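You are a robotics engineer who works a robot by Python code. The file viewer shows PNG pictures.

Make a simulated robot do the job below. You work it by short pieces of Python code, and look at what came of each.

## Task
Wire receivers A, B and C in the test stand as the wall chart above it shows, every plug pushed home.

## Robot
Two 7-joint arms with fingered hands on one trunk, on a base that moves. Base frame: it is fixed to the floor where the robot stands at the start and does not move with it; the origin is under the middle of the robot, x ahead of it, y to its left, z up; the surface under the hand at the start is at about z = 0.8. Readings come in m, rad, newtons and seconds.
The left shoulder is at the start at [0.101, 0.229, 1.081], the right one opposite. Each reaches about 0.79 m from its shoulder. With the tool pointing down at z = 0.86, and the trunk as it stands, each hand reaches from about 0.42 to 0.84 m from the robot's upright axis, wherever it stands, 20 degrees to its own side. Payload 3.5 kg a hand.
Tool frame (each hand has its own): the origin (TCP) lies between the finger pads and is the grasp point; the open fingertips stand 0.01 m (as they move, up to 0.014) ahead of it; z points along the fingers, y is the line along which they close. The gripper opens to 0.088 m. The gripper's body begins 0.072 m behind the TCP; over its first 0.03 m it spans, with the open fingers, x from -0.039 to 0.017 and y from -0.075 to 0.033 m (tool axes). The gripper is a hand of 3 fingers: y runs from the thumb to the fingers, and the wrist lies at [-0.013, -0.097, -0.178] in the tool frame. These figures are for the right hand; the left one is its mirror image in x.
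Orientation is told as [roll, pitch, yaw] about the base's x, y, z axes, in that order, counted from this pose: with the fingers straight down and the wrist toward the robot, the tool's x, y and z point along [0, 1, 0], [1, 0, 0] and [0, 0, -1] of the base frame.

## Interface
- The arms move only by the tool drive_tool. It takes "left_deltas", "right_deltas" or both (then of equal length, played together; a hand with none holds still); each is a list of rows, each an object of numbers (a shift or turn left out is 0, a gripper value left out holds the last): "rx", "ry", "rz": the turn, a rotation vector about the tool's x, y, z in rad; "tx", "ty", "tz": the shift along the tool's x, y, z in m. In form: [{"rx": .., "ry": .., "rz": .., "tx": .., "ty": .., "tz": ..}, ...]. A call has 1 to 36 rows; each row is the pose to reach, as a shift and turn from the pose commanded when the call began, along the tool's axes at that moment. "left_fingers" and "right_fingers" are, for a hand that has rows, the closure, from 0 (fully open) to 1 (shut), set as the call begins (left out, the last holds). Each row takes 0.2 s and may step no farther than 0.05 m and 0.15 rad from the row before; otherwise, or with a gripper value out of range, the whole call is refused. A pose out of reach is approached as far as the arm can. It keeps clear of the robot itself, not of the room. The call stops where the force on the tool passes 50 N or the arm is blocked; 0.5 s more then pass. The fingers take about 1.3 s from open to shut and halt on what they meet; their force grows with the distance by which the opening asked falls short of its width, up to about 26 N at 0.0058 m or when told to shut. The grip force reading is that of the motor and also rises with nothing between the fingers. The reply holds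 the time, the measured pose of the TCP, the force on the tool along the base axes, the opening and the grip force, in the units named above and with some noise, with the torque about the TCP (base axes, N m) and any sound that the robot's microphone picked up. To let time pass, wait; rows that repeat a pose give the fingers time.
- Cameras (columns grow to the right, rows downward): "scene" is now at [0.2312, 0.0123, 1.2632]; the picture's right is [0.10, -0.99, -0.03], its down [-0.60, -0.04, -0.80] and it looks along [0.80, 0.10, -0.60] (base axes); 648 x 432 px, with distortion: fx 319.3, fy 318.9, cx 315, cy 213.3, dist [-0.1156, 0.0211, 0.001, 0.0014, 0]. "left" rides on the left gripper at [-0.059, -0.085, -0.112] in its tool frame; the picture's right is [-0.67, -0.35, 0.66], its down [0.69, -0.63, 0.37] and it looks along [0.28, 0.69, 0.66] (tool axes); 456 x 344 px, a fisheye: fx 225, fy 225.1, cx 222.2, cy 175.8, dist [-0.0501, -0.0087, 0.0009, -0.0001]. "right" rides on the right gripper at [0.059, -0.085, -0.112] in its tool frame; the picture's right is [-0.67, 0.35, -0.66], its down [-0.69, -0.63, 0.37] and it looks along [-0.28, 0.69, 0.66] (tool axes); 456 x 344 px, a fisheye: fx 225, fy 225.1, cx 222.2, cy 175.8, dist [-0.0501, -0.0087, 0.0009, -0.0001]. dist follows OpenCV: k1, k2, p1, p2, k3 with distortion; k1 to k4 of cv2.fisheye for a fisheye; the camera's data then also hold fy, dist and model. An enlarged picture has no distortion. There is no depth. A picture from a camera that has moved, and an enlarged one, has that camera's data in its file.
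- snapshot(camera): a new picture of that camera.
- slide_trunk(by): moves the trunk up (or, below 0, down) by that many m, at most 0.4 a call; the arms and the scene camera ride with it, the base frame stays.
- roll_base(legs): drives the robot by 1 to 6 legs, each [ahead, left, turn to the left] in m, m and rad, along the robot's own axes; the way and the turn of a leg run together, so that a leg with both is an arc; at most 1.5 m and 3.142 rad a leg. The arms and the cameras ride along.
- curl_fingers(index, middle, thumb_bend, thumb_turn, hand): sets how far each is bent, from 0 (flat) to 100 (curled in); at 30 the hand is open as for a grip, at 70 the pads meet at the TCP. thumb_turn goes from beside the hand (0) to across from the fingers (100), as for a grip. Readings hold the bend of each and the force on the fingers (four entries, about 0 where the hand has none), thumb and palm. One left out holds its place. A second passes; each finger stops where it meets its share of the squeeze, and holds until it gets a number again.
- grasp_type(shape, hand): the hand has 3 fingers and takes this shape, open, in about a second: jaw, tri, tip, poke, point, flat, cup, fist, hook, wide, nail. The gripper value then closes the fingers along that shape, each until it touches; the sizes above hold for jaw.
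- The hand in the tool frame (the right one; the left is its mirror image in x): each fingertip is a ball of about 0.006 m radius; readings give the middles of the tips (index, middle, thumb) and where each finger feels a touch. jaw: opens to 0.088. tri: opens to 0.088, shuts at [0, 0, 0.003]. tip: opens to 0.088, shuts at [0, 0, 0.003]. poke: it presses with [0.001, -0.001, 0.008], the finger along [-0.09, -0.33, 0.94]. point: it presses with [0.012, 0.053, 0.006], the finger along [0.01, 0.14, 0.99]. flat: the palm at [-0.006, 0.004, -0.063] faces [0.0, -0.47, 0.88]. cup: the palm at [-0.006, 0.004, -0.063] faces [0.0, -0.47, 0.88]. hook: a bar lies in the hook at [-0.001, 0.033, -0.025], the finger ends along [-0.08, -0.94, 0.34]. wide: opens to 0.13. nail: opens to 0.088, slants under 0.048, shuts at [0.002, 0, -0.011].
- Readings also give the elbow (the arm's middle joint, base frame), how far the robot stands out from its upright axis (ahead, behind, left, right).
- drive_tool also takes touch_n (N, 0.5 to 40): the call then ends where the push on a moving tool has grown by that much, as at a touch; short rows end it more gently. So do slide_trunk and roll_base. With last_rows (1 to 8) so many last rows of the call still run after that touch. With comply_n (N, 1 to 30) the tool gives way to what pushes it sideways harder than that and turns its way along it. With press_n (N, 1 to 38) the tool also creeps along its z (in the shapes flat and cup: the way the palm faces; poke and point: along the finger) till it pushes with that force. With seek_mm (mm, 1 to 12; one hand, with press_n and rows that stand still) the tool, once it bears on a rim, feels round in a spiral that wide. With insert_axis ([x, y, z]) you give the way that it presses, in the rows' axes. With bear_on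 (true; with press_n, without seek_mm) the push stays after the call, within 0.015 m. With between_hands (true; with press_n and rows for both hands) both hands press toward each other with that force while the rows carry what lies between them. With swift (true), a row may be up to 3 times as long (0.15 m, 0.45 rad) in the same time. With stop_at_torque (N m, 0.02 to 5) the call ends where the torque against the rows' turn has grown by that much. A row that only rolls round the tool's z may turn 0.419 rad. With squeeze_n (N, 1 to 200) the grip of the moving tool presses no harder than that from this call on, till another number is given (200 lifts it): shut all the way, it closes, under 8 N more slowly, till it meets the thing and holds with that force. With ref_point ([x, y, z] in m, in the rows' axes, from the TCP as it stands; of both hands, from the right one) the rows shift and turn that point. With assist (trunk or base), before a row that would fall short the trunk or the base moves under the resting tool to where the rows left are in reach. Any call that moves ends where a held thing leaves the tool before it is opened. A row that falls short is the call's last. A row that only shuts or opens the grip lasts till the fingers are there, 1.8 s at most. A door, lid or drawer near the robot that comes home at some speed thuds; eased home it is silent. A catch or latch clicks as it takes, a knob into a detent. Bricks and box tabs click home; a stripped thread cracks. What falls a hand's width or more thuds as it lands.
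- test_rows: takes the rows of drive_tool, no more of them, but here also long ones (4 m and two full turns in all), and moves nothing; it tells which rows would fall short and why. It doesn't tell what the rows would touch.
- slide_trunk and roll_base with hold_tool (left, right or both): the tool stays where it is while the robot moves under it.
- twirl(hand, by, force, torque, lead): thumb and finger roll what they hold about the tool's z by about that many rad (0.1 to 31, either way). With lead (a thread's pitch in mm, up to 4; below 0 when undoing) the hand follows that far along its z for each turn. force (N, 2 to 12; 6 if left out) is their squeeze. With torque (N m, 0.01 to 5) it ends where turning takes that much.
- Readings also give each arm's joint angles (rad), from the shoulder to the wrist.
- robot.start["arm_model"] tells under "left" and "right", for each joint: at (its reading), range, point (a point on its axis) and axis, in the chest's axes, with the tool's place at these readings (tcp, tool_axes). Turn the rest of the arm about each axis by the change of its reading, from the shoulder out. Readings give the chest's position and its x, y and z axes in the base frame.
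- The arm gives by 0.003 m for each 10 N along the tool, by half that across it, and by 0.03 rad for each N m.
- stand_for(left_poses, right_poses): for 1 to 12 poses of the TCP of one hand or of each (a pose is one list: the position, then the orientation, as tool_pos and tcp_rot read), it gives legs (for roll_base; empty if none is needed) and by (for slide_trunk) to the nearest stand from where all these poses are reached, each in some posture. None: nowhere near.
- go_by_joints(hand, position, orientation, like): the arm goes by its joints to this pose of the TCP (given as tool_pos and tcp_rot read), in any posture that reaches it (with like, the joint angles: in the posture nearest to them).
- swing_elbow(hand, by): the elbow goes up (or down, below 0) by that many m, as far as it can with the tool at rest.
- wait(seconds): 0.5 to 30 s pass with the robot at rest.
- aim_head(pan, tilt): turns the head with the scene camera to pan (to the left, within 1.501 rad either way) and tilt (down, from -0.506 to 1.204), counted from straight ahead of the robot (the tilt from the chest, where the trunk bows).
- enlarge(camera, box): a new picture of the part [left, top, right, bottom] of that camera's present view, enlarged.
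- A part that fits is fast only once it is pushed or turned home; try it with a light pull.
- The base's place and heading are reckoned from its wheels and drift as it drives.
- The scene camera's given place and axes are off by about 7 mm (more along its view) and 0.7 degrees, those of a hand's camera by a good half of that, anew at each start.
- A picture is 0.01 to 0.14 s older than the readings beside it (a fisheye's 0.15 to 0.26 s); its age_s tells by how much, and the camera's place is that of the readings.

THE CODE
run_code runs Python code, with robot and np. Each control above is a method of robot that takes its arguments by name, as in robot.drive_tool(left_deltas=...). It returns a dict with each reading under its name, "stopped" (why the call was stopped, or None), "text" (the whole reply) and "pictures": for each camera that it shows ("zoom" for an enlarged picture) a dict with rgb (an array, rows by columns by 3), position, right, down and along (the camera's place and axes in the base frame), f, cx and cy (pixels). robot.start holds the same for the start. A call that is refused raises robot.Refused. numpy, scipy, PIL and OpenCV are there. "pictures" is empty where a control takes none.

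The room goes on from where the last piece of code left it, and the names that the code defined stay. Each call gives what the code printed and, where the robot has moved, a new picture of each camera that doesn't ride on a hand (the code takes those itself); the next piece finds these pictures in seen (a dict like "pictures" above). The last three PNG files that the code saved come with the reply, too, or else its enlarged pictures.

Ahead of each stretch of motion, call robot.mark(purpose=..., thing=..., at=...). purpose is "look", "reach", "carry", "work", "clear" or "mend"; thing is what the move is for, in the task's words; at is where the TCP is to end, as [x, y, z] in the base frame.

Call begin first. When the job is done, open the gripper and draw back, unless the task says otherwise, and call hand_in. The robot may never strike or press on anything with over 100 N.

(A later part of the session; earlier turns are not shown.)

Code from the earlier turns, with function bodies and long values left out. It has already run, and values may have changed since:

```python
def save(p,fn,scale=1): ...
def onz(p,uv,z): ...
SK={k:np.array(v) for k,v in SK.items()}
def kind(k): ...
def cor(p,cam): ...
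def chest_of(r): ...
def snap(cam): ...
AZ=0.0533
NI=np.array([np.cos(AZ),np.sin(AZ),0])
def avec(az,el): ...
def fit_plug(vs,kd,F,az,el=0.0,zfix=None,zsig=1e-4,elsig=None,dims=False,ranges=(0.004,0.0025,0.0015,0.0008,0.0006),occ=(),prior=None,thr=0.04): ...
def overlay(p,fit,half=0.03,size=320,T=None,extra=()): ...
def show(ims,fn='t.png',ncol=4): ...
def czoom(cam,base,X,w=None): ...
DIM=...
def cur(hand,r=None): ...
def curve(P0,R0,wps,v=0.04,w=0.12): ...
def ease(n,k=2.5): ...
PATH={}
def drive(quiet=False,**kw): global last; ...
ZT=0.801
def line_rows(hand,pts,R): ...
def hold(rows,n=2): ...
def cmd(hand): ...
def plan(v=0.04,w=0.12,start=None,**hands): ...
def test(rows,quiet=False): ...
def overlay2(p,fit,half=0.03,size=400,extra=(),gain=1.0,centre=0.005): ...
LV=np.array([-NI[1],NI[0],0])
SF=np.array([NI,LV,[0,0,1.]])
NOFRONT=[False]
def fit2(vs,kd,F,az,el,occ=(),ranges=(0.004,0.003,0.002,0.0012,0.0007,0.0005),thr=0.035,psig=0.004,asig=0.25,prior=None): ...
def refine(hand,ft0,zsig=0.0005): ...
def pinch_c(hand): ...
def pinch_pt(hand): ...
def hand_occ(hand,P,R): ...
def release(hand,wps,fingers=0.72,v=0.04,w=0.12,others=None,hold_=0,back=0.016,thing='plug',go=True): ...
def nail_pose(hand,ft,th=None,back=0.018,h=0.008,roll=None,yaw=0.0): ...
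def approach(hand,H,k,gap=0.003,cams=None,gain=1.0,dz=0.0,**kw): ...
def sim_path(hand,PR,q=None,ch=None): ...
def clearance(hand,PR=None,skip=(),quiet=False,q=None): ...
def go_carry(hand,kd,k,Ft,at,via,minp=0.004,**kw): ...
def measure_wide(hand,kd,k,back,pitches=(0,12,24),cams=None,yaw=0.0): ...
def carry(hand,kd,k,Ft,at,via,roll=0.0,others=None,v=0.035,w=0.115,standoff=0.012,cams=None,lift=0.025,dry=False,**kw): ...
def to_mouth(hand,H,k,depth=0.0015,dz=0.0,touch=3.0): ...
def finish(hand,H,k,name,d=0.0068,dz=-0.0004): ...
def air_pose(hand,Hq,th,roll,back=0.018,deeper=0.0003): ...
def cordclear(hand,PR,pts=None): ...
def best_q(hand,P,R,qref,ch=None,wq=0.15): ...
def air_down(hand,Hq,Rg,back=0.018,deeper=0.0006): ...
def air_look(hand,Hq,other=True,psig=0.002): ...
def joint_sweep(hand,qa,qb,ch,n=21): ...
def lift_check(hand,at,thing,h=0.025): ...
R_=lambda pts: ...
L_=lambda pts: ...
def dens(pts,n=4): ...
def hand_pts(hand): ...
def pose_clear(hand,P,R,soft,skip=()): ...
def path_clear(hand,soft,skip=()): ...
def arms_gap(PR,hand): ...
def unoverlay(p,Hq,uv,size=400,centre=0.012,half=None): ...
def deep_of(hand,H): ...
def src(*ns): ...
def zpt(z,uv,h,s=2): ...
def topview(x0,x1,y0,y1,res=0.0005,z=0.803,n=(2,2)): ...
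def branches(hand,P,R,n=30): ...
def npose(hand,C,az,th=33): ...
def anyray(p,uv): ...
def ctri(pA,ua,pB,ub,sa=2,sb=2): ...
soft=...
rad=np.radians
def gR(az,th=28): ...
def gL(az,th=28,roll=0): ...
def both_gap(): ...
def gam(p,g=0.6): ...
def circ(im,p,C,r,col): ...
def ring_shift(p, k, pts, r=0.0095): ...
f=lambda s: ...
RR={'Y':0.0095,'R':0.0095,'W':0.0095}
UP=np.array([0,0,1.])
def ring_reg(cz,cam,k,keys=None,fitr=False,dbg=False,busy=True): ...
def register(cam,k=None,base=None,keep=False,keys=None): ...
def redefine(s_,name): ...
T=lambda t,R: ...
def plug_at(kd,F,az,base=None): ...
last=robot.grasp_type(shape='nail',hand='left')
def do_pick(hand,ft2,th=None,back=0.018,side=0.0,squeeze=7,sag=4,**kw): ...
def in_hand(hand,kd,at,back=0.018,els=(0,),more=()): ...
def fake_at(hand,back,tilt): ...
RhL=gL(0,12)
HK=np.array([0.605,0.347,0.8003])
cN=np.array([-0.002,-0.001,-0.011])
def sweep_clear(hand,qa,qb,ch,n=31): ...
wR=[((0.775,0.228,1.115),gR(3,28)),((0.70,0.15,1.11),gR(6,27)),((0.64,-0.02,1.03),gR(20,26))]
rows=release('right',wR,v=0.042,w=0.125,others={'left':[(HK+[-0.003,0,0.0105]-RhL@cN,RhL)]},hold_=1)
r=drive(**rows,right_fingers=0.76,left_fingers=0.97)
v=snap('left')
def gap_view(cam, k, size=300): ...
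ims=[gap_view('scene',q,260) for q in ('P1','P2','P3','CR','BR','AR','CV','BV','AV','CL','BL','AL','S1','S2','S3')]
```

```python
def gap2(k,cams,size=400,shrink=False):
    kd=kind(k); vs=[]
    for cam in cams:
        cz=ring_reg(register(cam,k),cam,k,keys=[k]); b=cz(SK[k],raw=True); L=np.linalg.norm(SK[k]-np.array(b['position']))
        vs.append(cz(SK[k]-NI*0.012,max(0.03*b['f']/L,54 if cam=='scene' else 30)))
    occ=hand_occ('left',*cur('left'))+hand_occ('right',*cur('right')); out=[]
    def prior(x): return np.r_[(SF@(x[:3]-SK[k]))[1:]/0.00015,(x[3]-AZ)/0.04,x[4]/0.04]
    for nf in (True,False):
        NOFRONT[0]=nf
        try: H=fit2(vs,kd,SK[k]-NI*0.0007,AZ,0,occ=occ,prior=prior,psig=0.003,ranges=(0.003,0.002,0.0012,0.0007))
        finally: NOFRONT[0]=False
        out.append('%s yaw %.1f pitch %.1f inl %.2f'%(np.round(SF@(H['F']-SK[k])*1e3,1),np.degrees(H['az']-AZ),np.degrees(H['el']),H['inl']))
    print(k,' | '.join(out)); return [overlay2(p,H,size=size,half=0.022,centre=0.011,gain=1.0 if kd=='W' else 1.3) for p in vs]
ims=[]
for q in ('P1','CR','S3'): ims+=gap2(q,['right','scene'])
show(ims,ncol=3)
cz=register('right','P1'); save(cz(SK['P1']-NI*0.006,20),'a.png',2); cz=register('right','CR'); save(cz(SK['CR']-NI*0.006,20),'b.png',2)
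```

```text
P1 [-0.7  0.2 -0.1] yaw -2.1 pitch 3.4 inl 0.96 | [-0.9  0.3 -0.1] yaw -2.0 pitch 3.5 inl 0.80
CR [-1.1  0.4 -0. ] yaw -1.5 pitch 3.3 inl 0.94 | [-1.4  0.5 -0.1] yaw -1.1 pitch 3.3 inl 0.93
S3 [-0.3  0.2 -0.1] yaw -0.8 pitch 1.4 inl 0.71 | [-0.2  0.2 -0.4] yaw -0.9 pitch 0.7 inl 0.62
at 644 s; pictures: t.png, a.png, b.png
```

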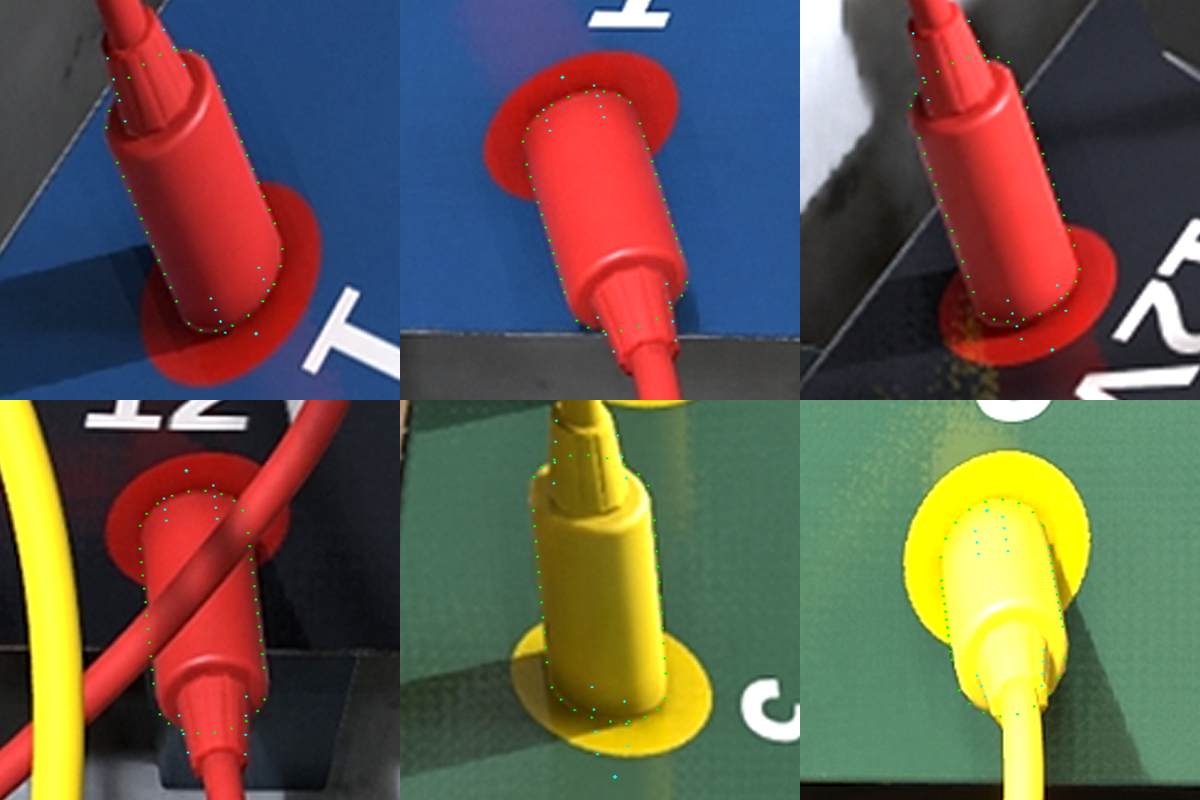

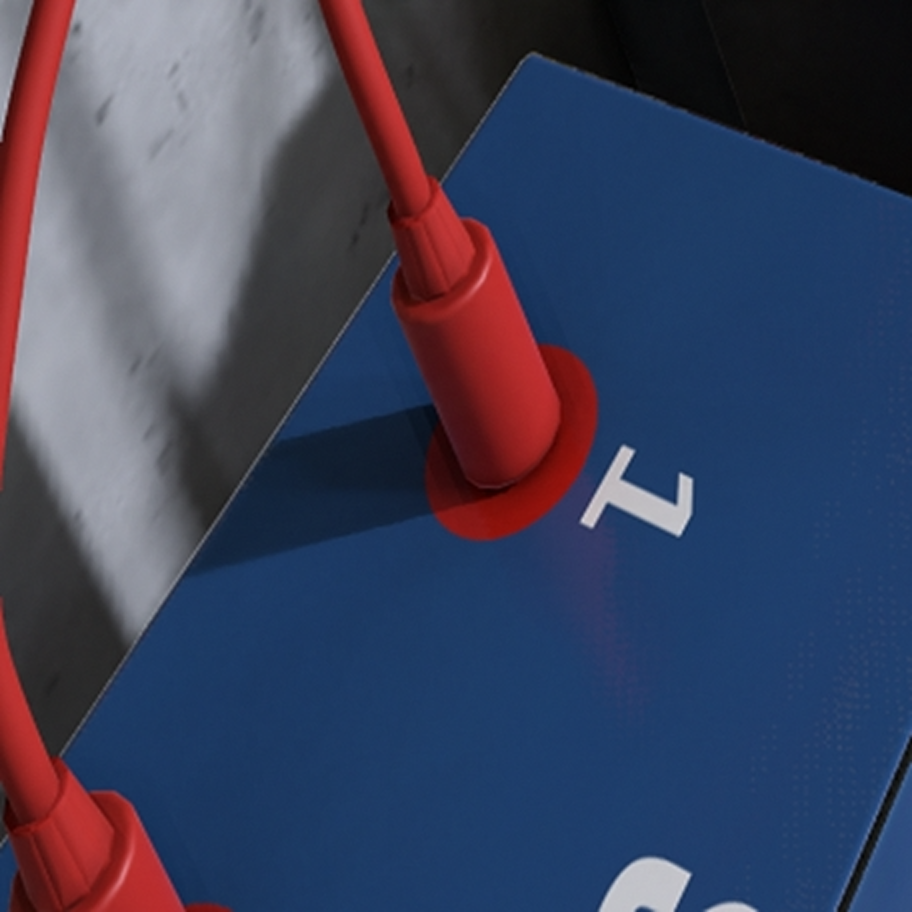

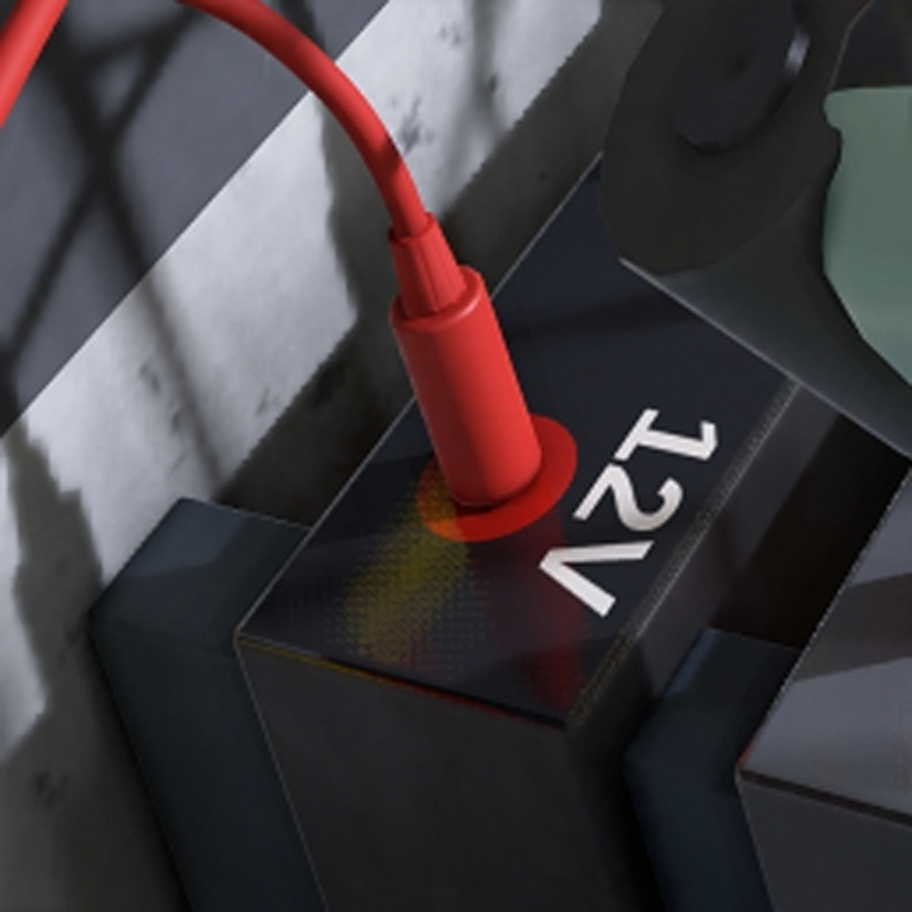

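```python
P0,R0=cur('left'); cN=pinch_c('left'); z0=pinch_pt('left')[2]; TN_=lambda t,R:(np.array(t)-R@cN,R)
st=[TN_((0.55,0.35,z0),gL(-8,12)),TN_((0.497,0.36,z0),gL(-20,12))]
fn_,_=curve(P0,R0,st,v=0.02,w=0.1); Ps,Rs=fn_(ease(8,2.0)[0])
rows={'left_deltas':line_rows('left',[P0]+list(Ps)+[Ps[-1]],[R0]+list(Rs)+[Rs[-1]])}
if test(rows):
    robot.mark(purpose='work',thing='draw the white plug out from under the other white cord',at=Ps[-1].tolist())
    r=drive(quiet=True,**rows,press_n=1.5,insert_axis=(R0.T@np.array([0,0,-1.])).tolist()); print(r['stopped'],pinch_pt('left'),r['left_contact_force'])
    top=topview(0.45,0.88,0.2,0.70,n=(2,2))
```

```text
{'left_deltas': 10} every row is in reach
None [0.4971 0.3618 0.8099] [0.9, -0.4, 1.2]
at 647 s; pictures: scene, top.png
```

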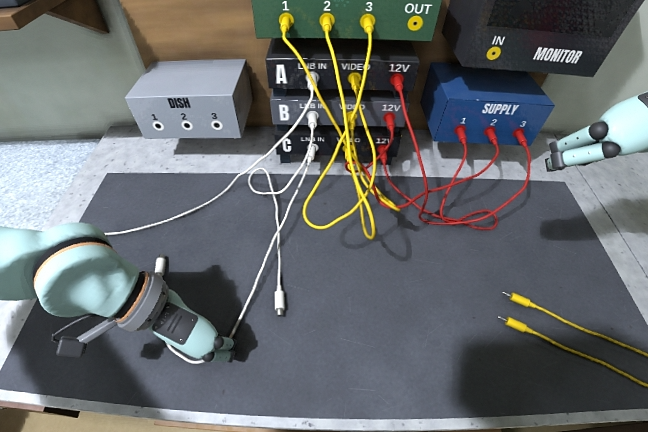

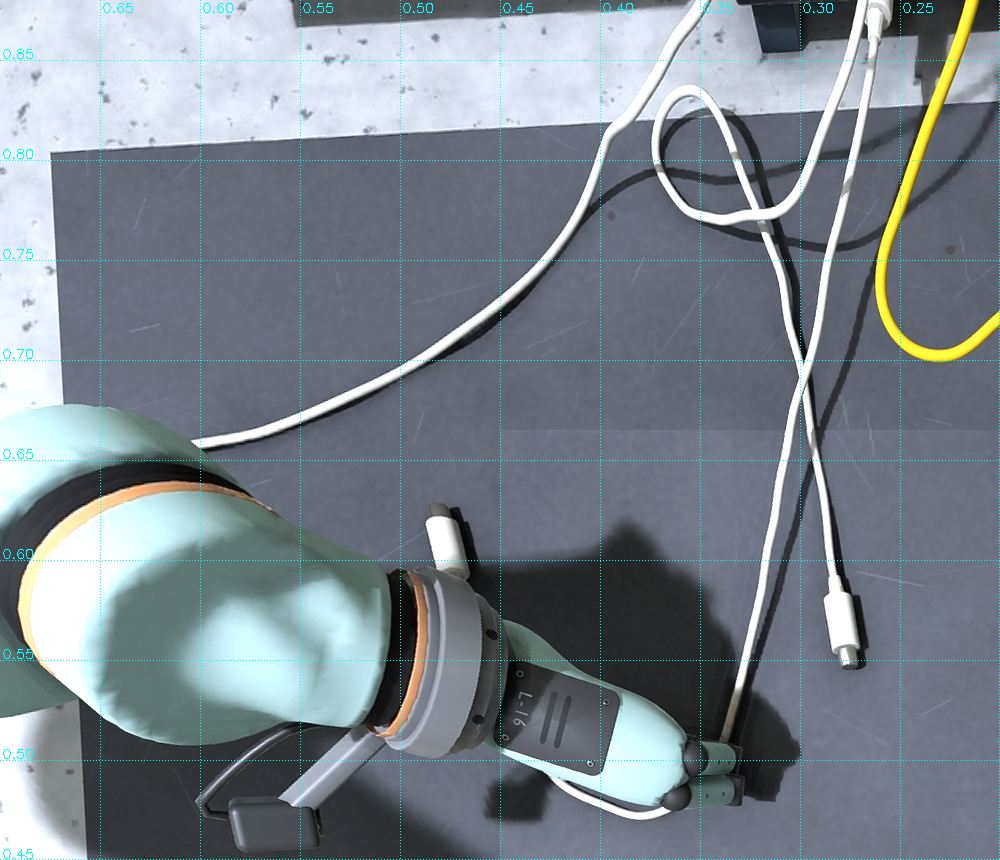

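```python
ch=chest_of(last); base=snap('scene')
fw3=plug_at('W',(0.551,0.276),188,base); fw2=plug_at('W',(0.617,0.478),15,base); show([fw3['im'],fw2['im']])
for nm,C,az in [('W2a',fw2['F']-fw2['a']*0.018,np.degrees(fw2['az'])),('W3b',fw3['F']-fw3['a']*0.018,188),('W1b',(0.6425,0.639,0.807),109)]:
    for th in (26,33,42):
        print(nm,th,{k:v[:2] for k,v in branches('left',*npose('left',C,az,th),n=24).items() if v[0]>0.01})
print(last['left_joint angles'])
```

```text
W F [0.5537 0.2762 0.8073] az -170.4 [52] 1.0
W F [0.6156 0.4763 0.8073] az 13.4 [49] 1.0
W2a 26 {'+n': (0.27, [0.28, 1.22, -0.14, 2.24, -2.11, 1.06, 2.04]), '-p': (0.24, [1.84, 1.69, -2.11, 2.28, 1.12, -0.17, -0.24])}
W2a 33 {'-p': (0.2, [0.39, 1.54, -0.46, 2.31, 1.26, -0.56, -0.42]), '+n': (0.17, [0.91, 1.71, -1.09, 2.33, -2.36, 0.33, 2.84])}
W2a 42 {'-n': (0.12, [1.54, 1.72, -1.89, 2.39, -0.19, -0.37, 0.88]), '-p': (0.12, [0.94, 1.72, -1.22, 2.39, 0.18, -0.36, 0.49]), '+n': (0.16, [0.14, 1.3, -0.18, 2.35, -2.4, 0.7, 2.29])}
W3b 26 {'+n': (0.62, [2.05, 0.39, -1.94, 1.51, -1.69, 2.12, -1.05])}
W3b 33 {'+n': (0.61, [2.03, 0.37, -1.96, 1.42, -1.67, 2.21, -1.22])}
W3b 42 {'+n': (0.54, [2.01, 0.33, -2.02, 1.3, -1.64, 2.32, -1.46])}
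W1b 26 {'+n': (0.03, [2.17, 1.42, -2.48, 2.1, -2.83, 1.29, -1.87]), '-p': (0.41, [0.87, 1.5, -0.86, 2.11, 1.13, -1.74, 1.67])}
W1b 33 {'-p': (0.4, [1.39, 1.52, -1.51, 2.11, 1.15, -1.76, 1.82]), '+p': (0.03, [0.65, 1.26, -0.53, 2.08, 2.83, 2.08, -2.98])}
W1b 42 {'-p': (0.44, [1.0, 1.37, -1.02, 2.07, 1.18, -2.14, 1.77])}
[1.669, 1.47, -1.756, 2.436, -1.524, 0.597, 1.995]
at 647 s; pictures: t.png
```

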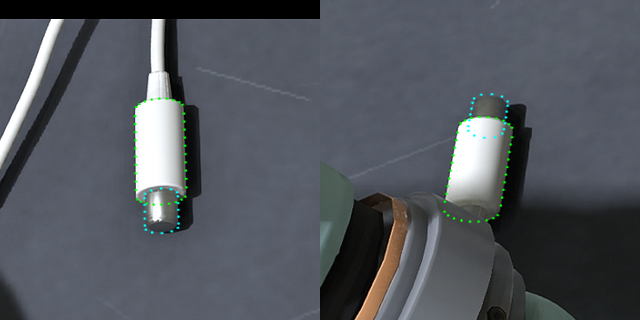

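```python
vl=snap('left'); zl=robot.enlarge(camera='left',box=[0,30,170,200])['pictures']['zoom']; save(zl,'z1.png',2)
zr=robot.enlarge(camera='right',box=[165,110,275,240])['pictures']['zoom']; save(zr,'z2.png',2)
zs=robot.enlarge(camera='scene',box=[240,0,450,260])['pictures']['zoom']; save(zs,'z3.png',2); print(zs['rgb'].shape)
```

```text
(436, 648, 3)
at 647 s; pictures: z1.png, z2.png, z3.png
```

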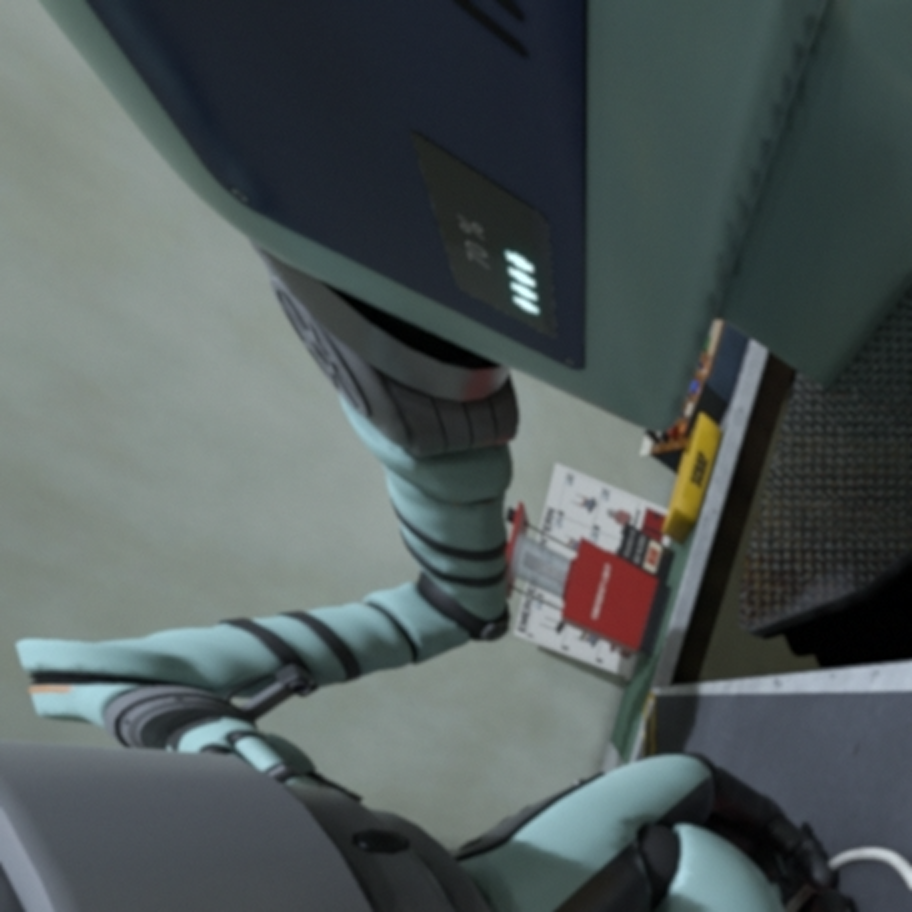

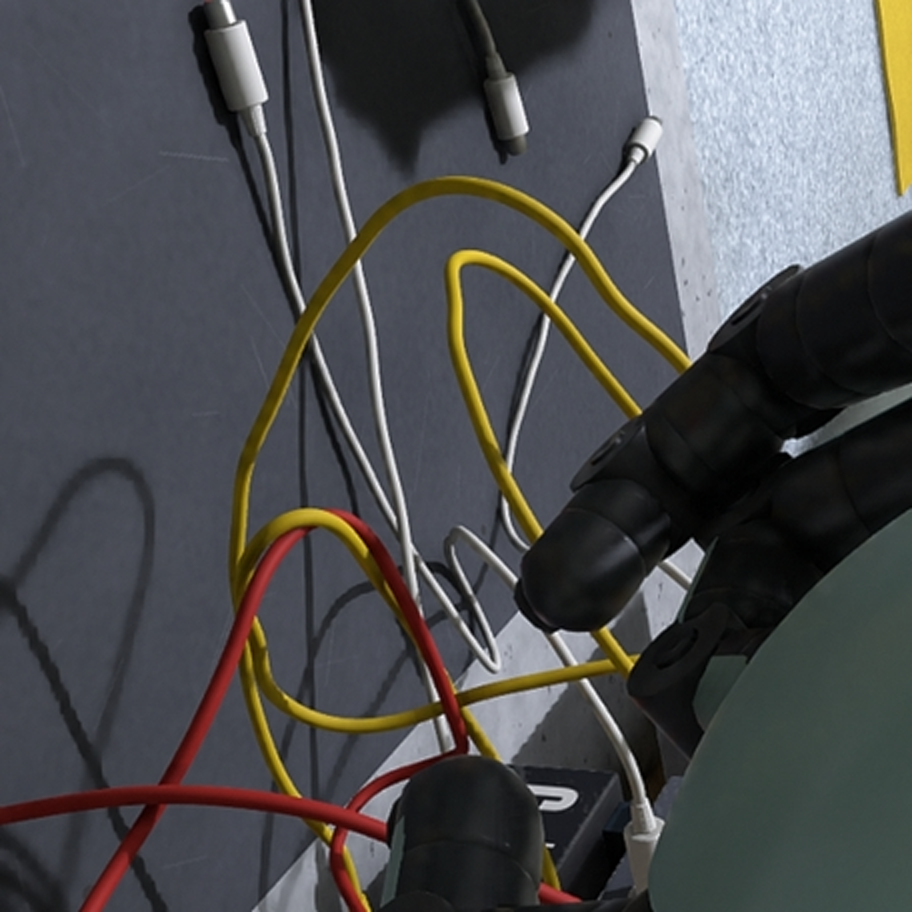

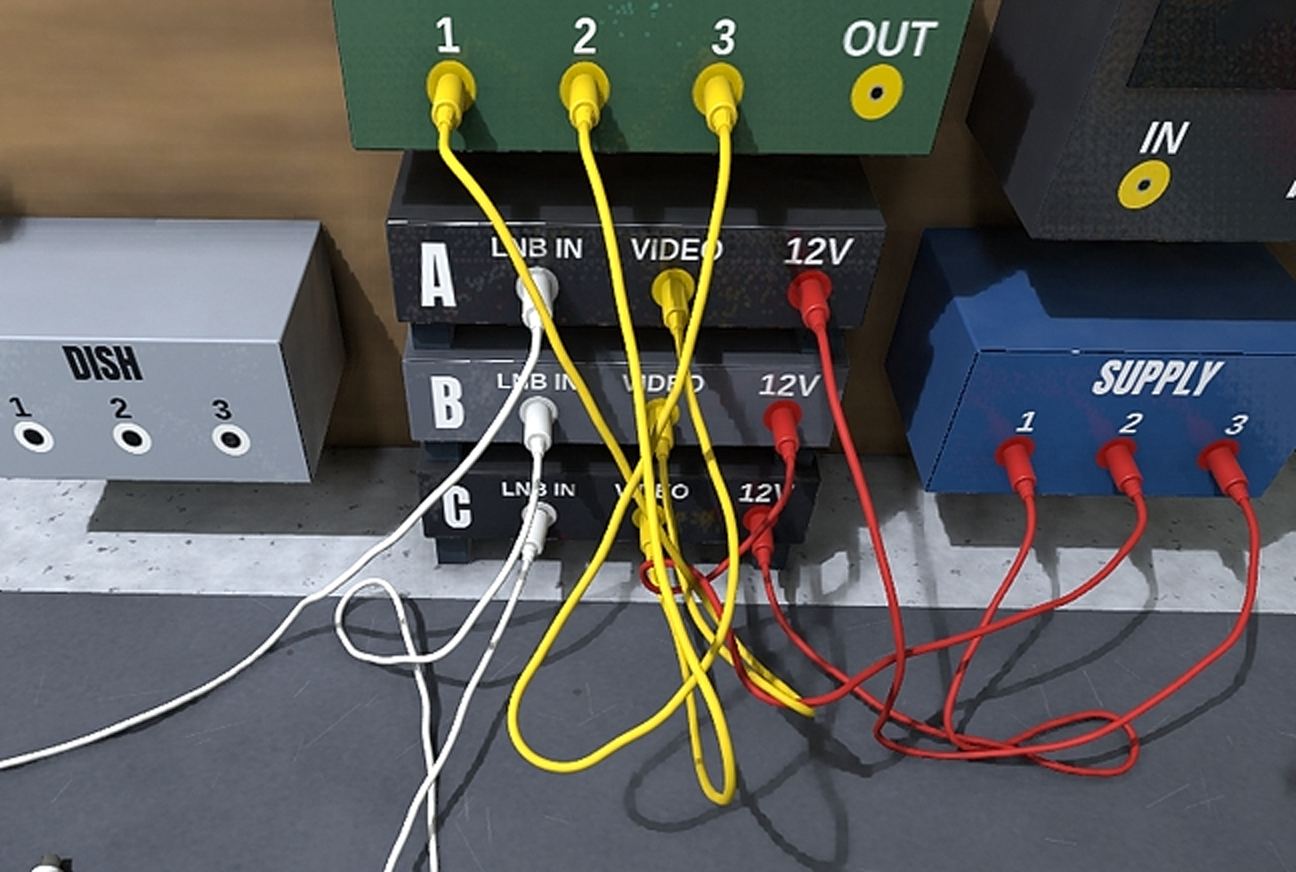

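```python
zsc=cor(zs,'scene'); zrc=cor(zr,'right')
yA=ctri(zsc,[(660,430),(610,540),(550,630),(515,700),(520,750),(560,767)],zrc,[(760,560),(640,415),(560,315),(500,268),(465,257),(452,275),(457,340)]); print(np.round(yA,3))
yB=ctri(zsc,[(610,750),(680,700),(725,630),(733,530)],zrc,[(452,275),(457,340),(490,450),(540,540),(600,635),(640,680)]); print(np.round(yB,3))
yC=ctri(zsc,[(645,460),(665,590),(700,680),(725,750),(725,795)],zrc,[(800,480),(690,370),(620,305),(570,235),(500,195),(445,186),(390,210),(330,280)]); print(np.round(yC,3))
yD=ctri(zsc,[(705,785),(693,730),(680,660)],zrc,[(390,210),(330,280),(290,360),(248,460),(237,560),(255,700),(290,790)]); print(np.round(yD,3))
wA=ctri(zsc,[(525,560),(490,650),(450,740),(410,810)],zrc,[(455,770),(430,690),(410,570),(385,440),(360,280),(335,170),(308,0)]); print(np.round(wA,3))
wB=ctri(zsc,[(535,490),(505,580),(465,635),(420,658),(370,658),(340,625),(355,588),(385,585),(410,650),(428,730)],zrc,[(645,810),(630,760),(590,690),(555,640),(515,580),(460,532),(450,545),(470,600),(497,660),(485,660),(430,580),(390,510),(330,400),(290,280),(262,140)]); print(np.round(wB,3))
soft['Y1']=dens(np.vstack([[SK['S3']-NI*0.036,(0.76,0.178,1.065)],yA[:,:3],yB[:,:3],[SK['AV']-NI*0.036]]))
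soft['Y3']=dens(np.vstack([[SK['S2']-NI*0.036,(0.76,0.228,1.065)],yC[:,:3],yD[:,:3],[SK['CV']-NI*0.036]]))
for th in (15,24,33):
    Pg,Rg=nail_pose('left',fw3,rad(th)); print(th,{k:round(x*1e3) for k,x in pose_clear('left',Pg,Rg,soft).items()})
```

```text
[[0.712 0.195 0.998 0.01 ]
 [0.694 0.212 0.971 0.   ]
 [0.67  0.234 0.942 0.   ]
 [0.65  0.247 0.921 0.   ]
 [0.635 0.244 0.907 0.   ]
 [0.629 0.227 0.906 0.   ]]
[[0.634 0.207 0.912 0.   ]
 [0.651 0.18  0.926 0.   ]
 [0.676 0.163 0.942 0.   ]
 [0.715 0.162 0.961 0.   ]]
[[0.691 0.201 1.005 0.005]
 [0.657 0.191 0.981 0.   ]
 [0.627 0.177 0.966 0.   ]
 [0.607 0.167 0.952 0.   ]
 [0.605 0.164 0.928 0.   ]]
[[0.637 0.165 0.888 0.   ]
 [0.693 0.166 0.854 0.   ]
 [0.747 0.171 0.844 0.   ]]
[[0.812 0.259 0.849 0.   ]
 [0.751 0.272 0.838 0.   ]
 [0.695 0.287 0.83  0.   ]
 [0.657 0.302 0.822 0.   ]]
[[0.79  0.251 0.916 0.   ]
 [0.772 0.266 0.87  0.   ]
 [0.749 0.285 0.851 0.   ]
 [0.76  0.314 0.818 0.   ]
 [0.777 0.349 0.797 0.   ]
 [0.778 0.363 0.823 0.   ]
 [0.822 0.365 0.809 0.   ]
 [0.81  0.342 0.824 0.   ]
 [0.748 0.315 0.839 0.   ]
 [0.717 0.304 0.81  0.   ]]
15 {'panel': 161, 'mat': 0, 'plug': 123, 'S1': 48, 'R2': 49, 'W1': 125, 'R1': 148, 'AR': 107, 'Y1': -9, 'Y3': -42}
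24 {'panel': 149, 'mat': 0, 'plug': 111, 'S1': 41, 'R2': 36, 'W1': 107, 'R1': 144, 'AR': 89, 'Y1': -26, 'Y3': -43}
33 {'panel': 135, 'mat': 0, 'plug': 97, 'S1': 17, 'R2': 28, 'W1': 85, 'R1': 140, 'AR': 74, 'Y1': -34, 'Y3': -24}
at 647 s; pictures: none, as the robot has not moved
```

```python
soft['W1']=dens([SK['AL']-NI*0.036,(0.78,0.265,0.965),(0.772,0.295,0.935),(0.772,0.335,0.89),(0.775,0.38,0.84),(0.755,0.42,0.812),(0.70,0.50,0.803),(0.66,0.58,0.803)])
P0,R0=cmd('left')
for th,yaw in ((33,0),(28,0),(26,-6)):
    Pg,Rg=nail_pose('left',fw2,rad(th),yaw=rad(yaw))
    wl=[(P0+[0.006,0.0,0.02],R0),((0.555,0.42,0.845),gL(-5,20)),(Pg+[-0.004,-0.004,0.035],Rg),(Pg+[0,0,0.022],Rg)]
    rows=hold(plan(v=0.03,w=0.1,left=wl),2); print(th,yaw,end=' '); test(rows); s=sim_path('left',PATH['left']); print(np.round(s[[2,4,6,-1]],2))
```

```text
33 0 {'left_deltas': 13} every row is in reach
[[ 1.71  1.59 -1.68  2.4  -1.37  0.66  1.88  0.    0.38  0.71  1.12]
 [ 1.68  1.72 -1.68  2.39 -1.38  0.57  1.91  0.    0.34  0.72  1.13]
 [ 1.65  1.78 -1.7   2.41 -1.63  0.42  2.21  0.01  0.32  0.72  1.13]
 [ 1.31  1.78 -1.48  2.37 -2.34  0.29  2.9   0.01  0.32  0.73  1.11]]
28 0 {'left_deltas': 12} every row is in reach
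[[ 1.71  1.61 -1.68  2.41 -1.37  0.65  1.88  0.    0.38  0.71  1.13]
 [ 1.67  1.73 -1.68  2.39 -1.4   0.55  1.93  0.    0.34  0.72  1.13]
 [ 1.64  1.78 -1.7   2.4  -1.65  0.41  2.26  0.01  0.32  0.72  1.13]
 [ 1.54  1.76 -1.7   2.33 -1.96  0.29  2.6   0.    0.33  0.73  1.12]]
26 -6 {'left_deltas': 11} every row is in reach
[[ 1.71  1.6  -1.69  2.41 -1.38  0.65  1.9   0.    0.38  0.71  1.13]
 [ 1.67  1.73 -1.68  2.39 -1.39  0.55  1.92  0.    0.34  0.72  1.13]
 [ 1.62  1.78 -1.7   2.33 -1.46  0.39  2.06  0.    0.32  0.72  1.13]
 [ 1.57  1.75 -1.71  2.26 -1.4   0.33  1.99  0.    0.33  0.72  1.12]]
at 647 s; pictures: scene
```

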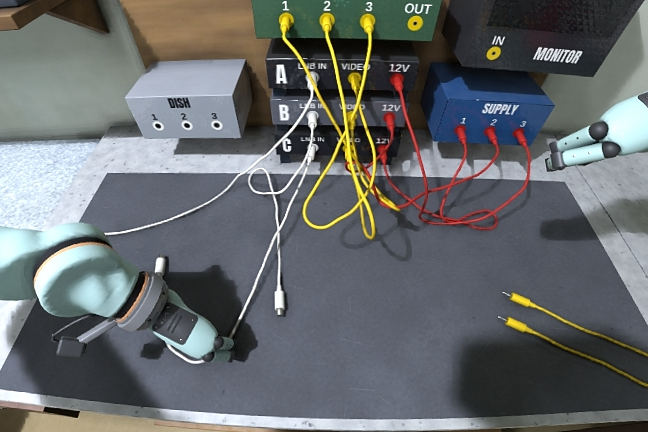

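```python
Pg,Rg=nail_pose('left',fw2,rad(28),yaw=rad(-3))
wl=[(P0+[0.006,0.0,0.02],R0),((0.555,0.42,0.845),gL(-5,20)),(Pg+[-0.004,-0.004,0.035],Rg),(Pg+[0,0,0.024],Rg)]
rows=hold(plan(v=0.03,w=0.1,left=wl),2)
robot.mark(purpose='reach',thing='white plug for DISH 1',at=Pg.tolist())
r=drive(**rows,left_fingers=0.72); v=snap('left'); save(v,'l.png',2)
```

```text
t=649.2 stopped=None
 L P[0.6043, 0.4741, 0.8238] rot[0.487, -0.032, -1.392] F[0.6, 0.1, -0.4] w=0.0249 g=0.0 q[1.57, 1.78, -1.71, 2.32, -1.7, 0.3, 2.31] el[0.32, 0.73, 1.13]
 R P[0.6376, -0.0195, 1.0298] rot[-0.449, 0.001, 1.921] F[-0.3, 0.5, 0.4] w=0.0220 g=0.0 q[0.98, 1.42, -0.1, 1.98, 2.64, -1.72, -0.6] el[0.43, -0.3, 1.05]
 left_mean force: [0.22, -0.3, -0.14] | right_mean force: [-0.02, 0.45, 0.18] | left joints allow a turn about the tool's z of: [0.0, 0.0]
at 649 s; pictures: scene, l.png
```

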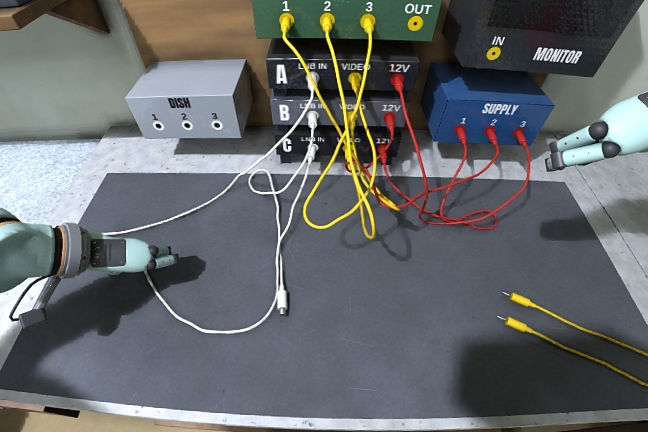

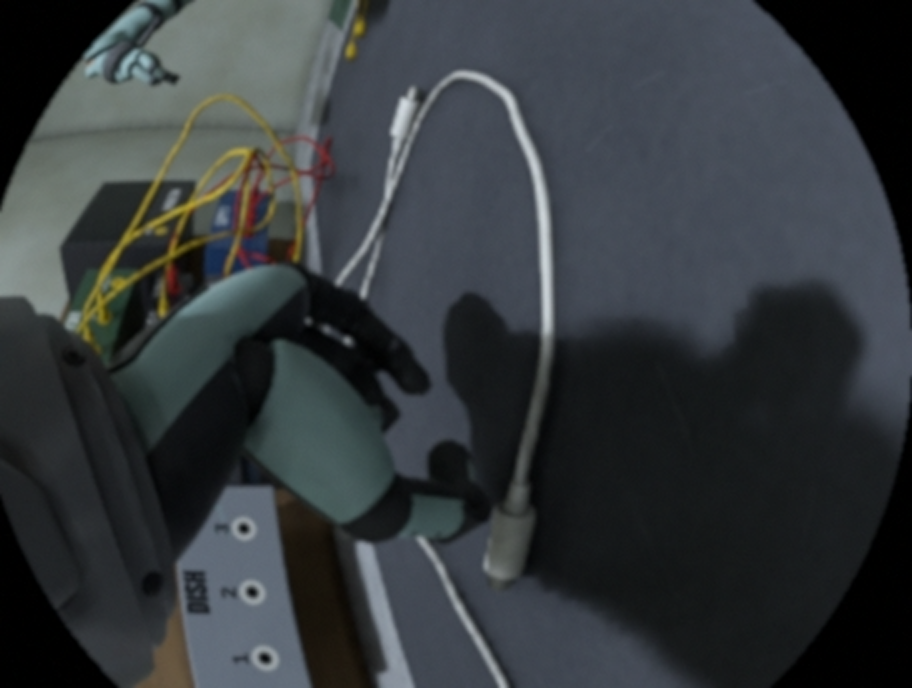

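```python
def hand_find(hand,kd,uf,ub,s=2):
    v=snap(hand); vc=cor(v,hand); z=ZT+DIM[kd]['r']+0.0005; F=onz(vc,np.array(uf)/s,z); B=onz(vc,np.array(ub)/s,z); az=np.arctan2(*(F-B)[1::-1]); F=(F+B)/2+avec(az,0)*0.0125
    p=czoom(hand,v,F-0.012*avec(az,0),45); ft=fit_plug([p],kd,F,az,zfix=z,zsig=0.0005,elsig=0.003,ranges=(0.006,0.004,0.003,0.002,0.001,0.0006))
    print(kd,ft['F'],np.degrees(ft['az']).round(1),ft['n'],round(ft['inl'],2)); ft['im']=overlay(p,ft,half=0.04,size=320); return ft
fw2=hand_find('left','W',(505,570),(516,515)); show([fw2['im']])
for th,yaw in ((28,-3),(30,-6),(25,-6)):
    Pg,Rg=nail_pose('left',fw2,rad(th),yaw=rad(yaw)); rows=plan(v=0.014,w=0.06,left=[(Pg+[0,0,0.02],Rg),(Pg,Rg)]); print(th,yaw,end=' '); test(rows); s=sim_path('left',PATH['left']); print(np.round(s[[1,-1]],2))
```

```text
W [0.6268 0.523  0.8083] 37.4 [49] 1.0
28 -3 {'left_deltas': 11} every row is in reach
[[ 1.53  1.77 -1.68  2.32 -1.91  0.3   2.56  0.01  0.32  0.73  1.12]
 [ 0.28  1.44 -0.26  2.29 -2.45  0.84  2.76  0.04  0.28  0.74  1.  ]]
30 -6 {'left_deltas': 10} every row is in reach
[[ 1.53  1.77 -1.67  2.32 -1.93  0.29  2.57  0.02  0.32  0.73  1.12]
 [ 0.3   1.51 -0.33  2.29 -2.44  0.73  2.8   0.05  0.28  0.74  1.02]]
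25 -6 {'left_deltas': 10} every row is in reach
[[ 1.54  1.77 -1.68  2.31 -1.86  0.3   2.51  0.01  0.32  0.73  1.12]
 [ 0.59  1.67 -0.68  2.26 -2.29  0.55  2.93  0.04  0.3   0.74  1.07]]
at 649 s; pictures: scene, t.png
```

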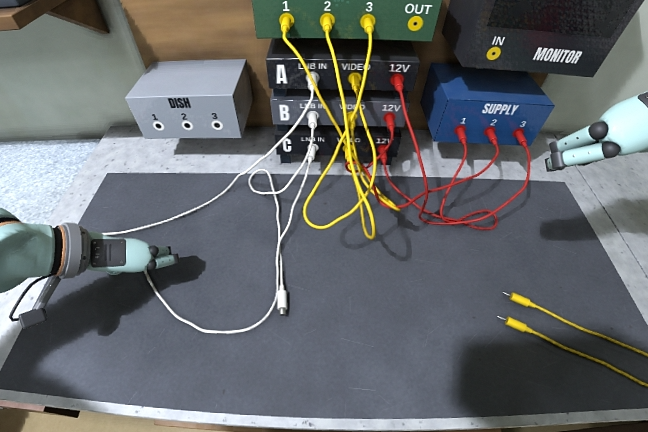

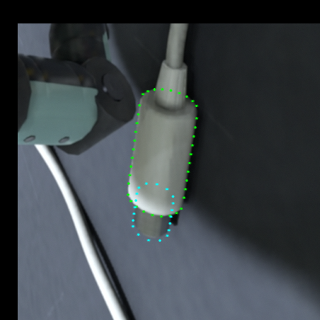

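```python
Pg,Rg=nail_pose('left',fw2,rad(30),yaw=rad(-2))
rows=hold(plan(v=0.014,w=0.07,left=[(Pg+[0,0,0.023],Rg)]),2)
if test(rows):
    robot.mark(purpose='reach',thing='white plug for DISH 1',at=Pg.tolist())
    r=drive(**rows); print(np.round((cur('left')[0]-Pg)*1e3,1)); fw22,ims=refine('left',fw2,0.0004); show(ims)
```

```text
{'left_deltas': 11} every row is in reach
t=651.5 stopped=None
 L P[0.6186, 0.517, 0.8218] rot[0.522, -0.039, -0.955] F[0.5, 0.2, -0.1] w=0.0249 g=0.1 q[0.34, 1.64, -0.32, 2.37, -2.5, 0.74, 3.02] el[0.29, 0.74, 1.05]
 R P[0.6362, -0.0189, 1.0282] rot[-0.449, 0.001, 1.921] F[-0.5, -0.1, -0.9] w=0.0220 g=0.0 q[0.99, 1.42, -0.1, 1.98, 2.65, -1.72, -0.6] el[0.43, -0.3, 1.04]
 left_mean force: [0.15, 0.11, -0.01] | right_mean force: [-0.11, -0.06, -0.13] | left joints allow a turn about the tool's z of: [4.189, -0.175]
[-0.3  1.3 21.7]
hand cam: dF [-1.8 -1.3  0.3] daz 0.1 [51] 1.0
at 652 s; pictures: scene, t.png
```

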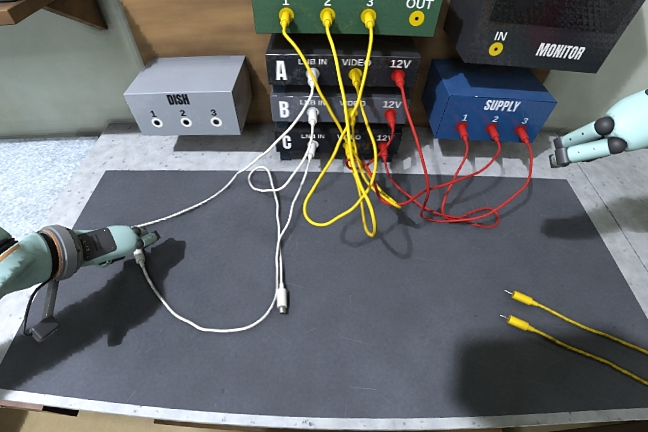

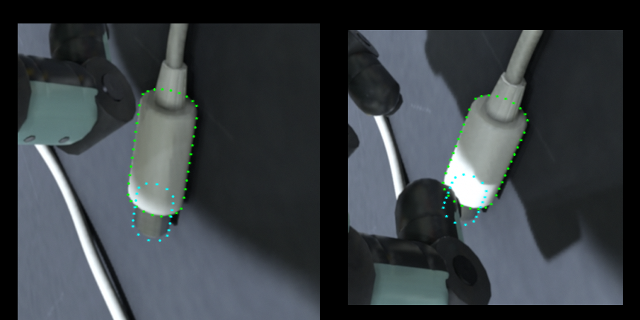

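```python
FtL,atL,ims=do_pick('left',fw22,th=rad(30),back=0.0172,squeeze=8,sag=6,yaw=rad(-3)); show(ims); print(last['left_joint angles'])
if atL is not None:
    lift_check('left',atL,'white plug for DISH 1',h=0.022); Hl=in_hand('left','W',atL,0.018,els=(-4,)); show(ims+Hl['ims'])
```

```text
down touch z err -0.7 [0.1, 0.0, 0.0, 0.0, 1.8, 0.0] [None, None, [-0.0058, -0.0153, -0.0055]]
plug: back 15.6 left 1.7 daz 2.1 [46] 0.7 ez -0.7
shut None [-1.6 -0.5 -1.6] [[-0.0022, 0.0089, -0.011], [0.0071, -0.003, -0.0424], [-0.002, -0.0133, -0.0116]] [8.4, 0.0, 0.0, 0.0, 6.2, 0.1] [[-0.0039, 0.0053, -0.0084], None, [-0.0016, -0.0073, -0.0103]] centre z 0.8067
pinch 17.8 mm behind the shoulder, tilt 24
[0.218, 1.367, -0.176, 2.337, -2.553, 0.937, 2.724]
None [[-0.0039, 0.0097, -0.0088], [0.0069, -0.0024, -0.0467], [-0.002, -0.0133, -0.0116]] [3.2, 0.1, 0.1, 0.0, 3.1, 0.0] [[-0.0029, 0.0061, -0.0109], None, [-0.0022, -0.0087, -0.0116]] [-33.0, 1.0]
in hand: back 21.6 deep 1.0 az,el [37.2  0.1] tilt 30 [25] 0.92 [-33.0, 1.0] [3.2, 0.1, 0.1, 0.0, 3.1, 0.0]
at 657 s; pictures: scene, t.png
```

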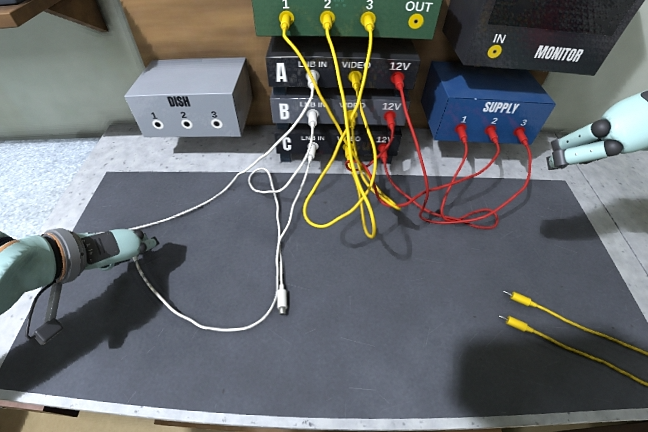

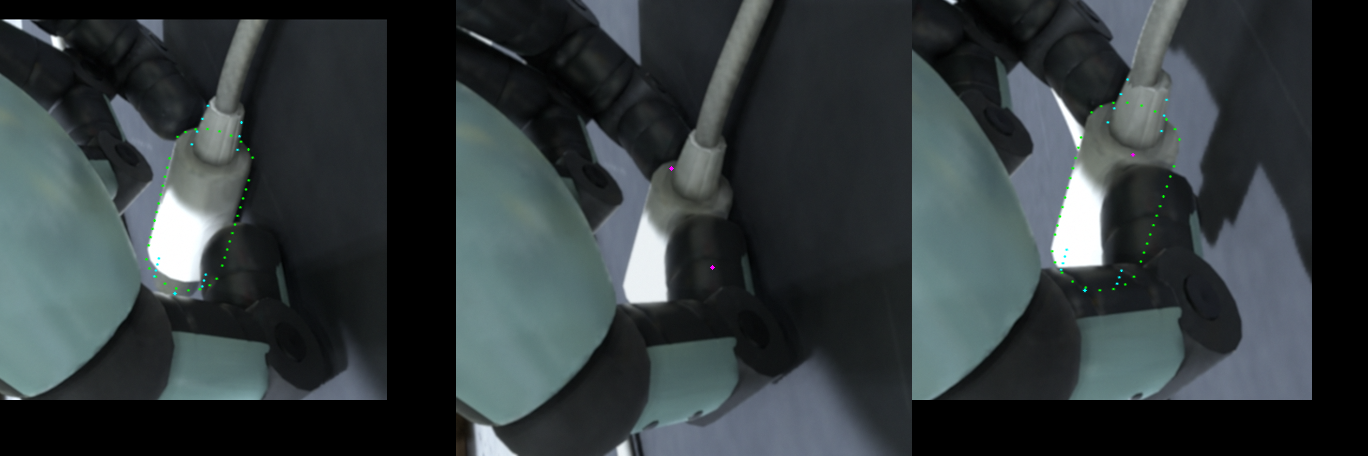

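```python
FtL,atL=fake_at('left',0.020,25); CAMSEL=['left','scene']
via=[((0.665,0.525,0.865),gL(20,27,-1)),((0.73,0.53,0.888),gL(7,25,-1))]
carry('left','W','D1',FtL,atL,via,dry=True,lift=0,v=0.022,w=0.08); print(path_clear('left',soft)); s=sim_path('left',PATH['left']); print(np.round(s[::3],2))
H=go_carry('left','W','D1',FtL,atL,via,lift=0,v=0.022,w=0.08)
if H: print(deep_of('left',H),register('left','D1').info)
```

```text
{'left_deltas': 14} every row is in reach
{'panel': 31, 'mat': 28, 'plug': 222, 'S1': 233, 'R2': 335, 'W1': 64, 'R1': 420, 'AR': 361, 'Y1': 217, 'Y3': 279}
[[ 0.24  1.37 -0.09  2.32 -2.4   0.99  2.59  0.    0.28  0.73  0.98]
 [ 0.48  1.44 -0.17  2.08 -1.9   1.    2.11  0.    0.31  0.73  1.  ]
 [ 0.84  1.33 -0.38  1.74 -1.69  1.26  1.62  0.    0.37  0.72  1.  ]
 [ 1.13  1.19 -0.56  1.4  -1.72  1.43  1.34  0.    0.44  0.68  1.  ]]
{'left_deltas': 14} every row is in reach
left clear {'table': (0.031, 0, 8), 'panel': (0.033, 11, 8), 'plug': (0.224, 11, (1, 'BL'))} ik err 0.0 q end [ 1.2   1.13 -0.6   1.28 -1.73  1.45  1.28]
t=660.0 stopped=None
 L P[0.8006, 0.5304, 0.8913] rot[0.435, 0.0, -1.512] F[0.6, -1.3, -0.1] w=0.0088 g=4.2 q[1.18, 1.14, -0.58, 1.31, -1.74, 1.46, 1.3] el[0.45, 0.67, 1.01]
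 R P[0.6366, -0.0191, 1.028] rot[-0.449, 0.001, 1.921] F[-0.2, 0.0, 0.7] w=0.0220 g=0.1 q[0.98, 1.42, -0.09, 1.99, 2.65, -1.72, -0.6] el[0.42, -0.3, 1.04]
 left_mean force: [0.3, -0.13, 0.12] | left_touch: [[-0.0027, 0.0049, -0.0109], -, [-0.0024, -0.0086, -0.011]] | right_mean force: [-0.17, 0.16, 0.1] | left joints allow a turn about the tool's z of: [4.189, -1.222]
[[-0.0039, 0.0097, -0.0088], [0.0071, -0.0027, -0.0463], [-0.002, -0.0133, -0.0116]] [3.4, 0.0, 0.1, 0.1, 3.5, 0.1]
shoulder [-20.26   1.06  -1.22] tip [-11.27   1.43  -1.32] yaw,pitch [ 2.4 -0.6] [21, 22] 0.93 sd [0.16 0.11 0.11] [0.3 0.3]
  back 20.3 depth angles [-27.0, 9.0]
0.4 left[] d=[0. 0. 0.] res=-1.0 rings {'D2': 8, 'BL': 29, 'CL': 32, 'AL': 32} shift [-0.9 -0.6  0.4] r+0.02
at 660 s; pictures: scene, t.png
```

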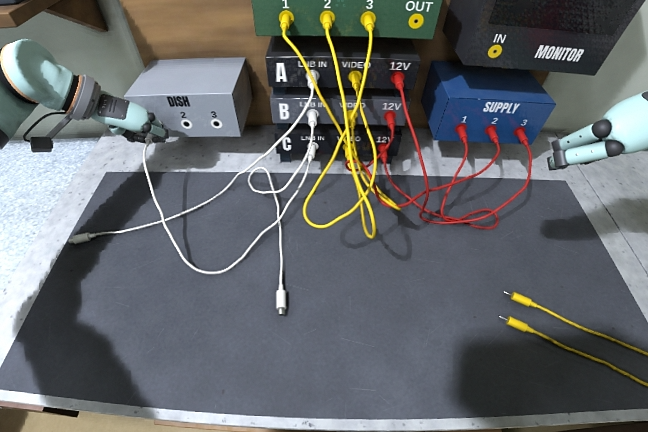

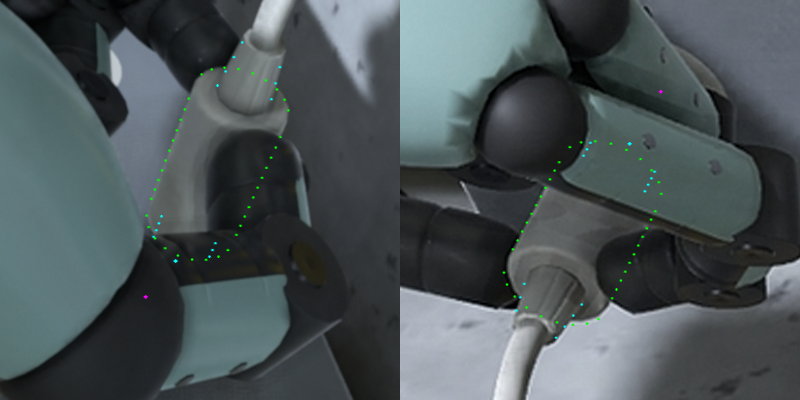

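```python
H=approach('left',H,'D1',gap=0.003,gain=0.8); show(H['ims']); print(deep_of('left',H),register('left','D1').info,register('scene','D1').info)
```

```text
approach err [-0.8  1.3 -0.5] None [ 1.22  1.11 -0.6   1.23 -1.73  1.49  1.22] [3.4, 0.0, 0.0, 0.1, 3.3, 0.0]
shoulder [-12.14   1.21  -0.02] tip [-3.14  1.32 -0.04] yaw,pitch [ 0.7 -0.1] [31, 15] 1.0 sd [0.15 0.1  0.08] [0.3 0.2]
  back 20.9 depth angles [-27.0, 3.0]
0.9 left[] d=[0. 0. 0.] res=-1.0 rings {'D2': 13, 'BL': 30, 'CL': 32, 'AL': 31} shift [-2.3  0.   0.8] r+0.01 scene[SO MI] d=[0.1 0.2 0.2] res=0.1
at 661 s; pictures: scene, t.png
```

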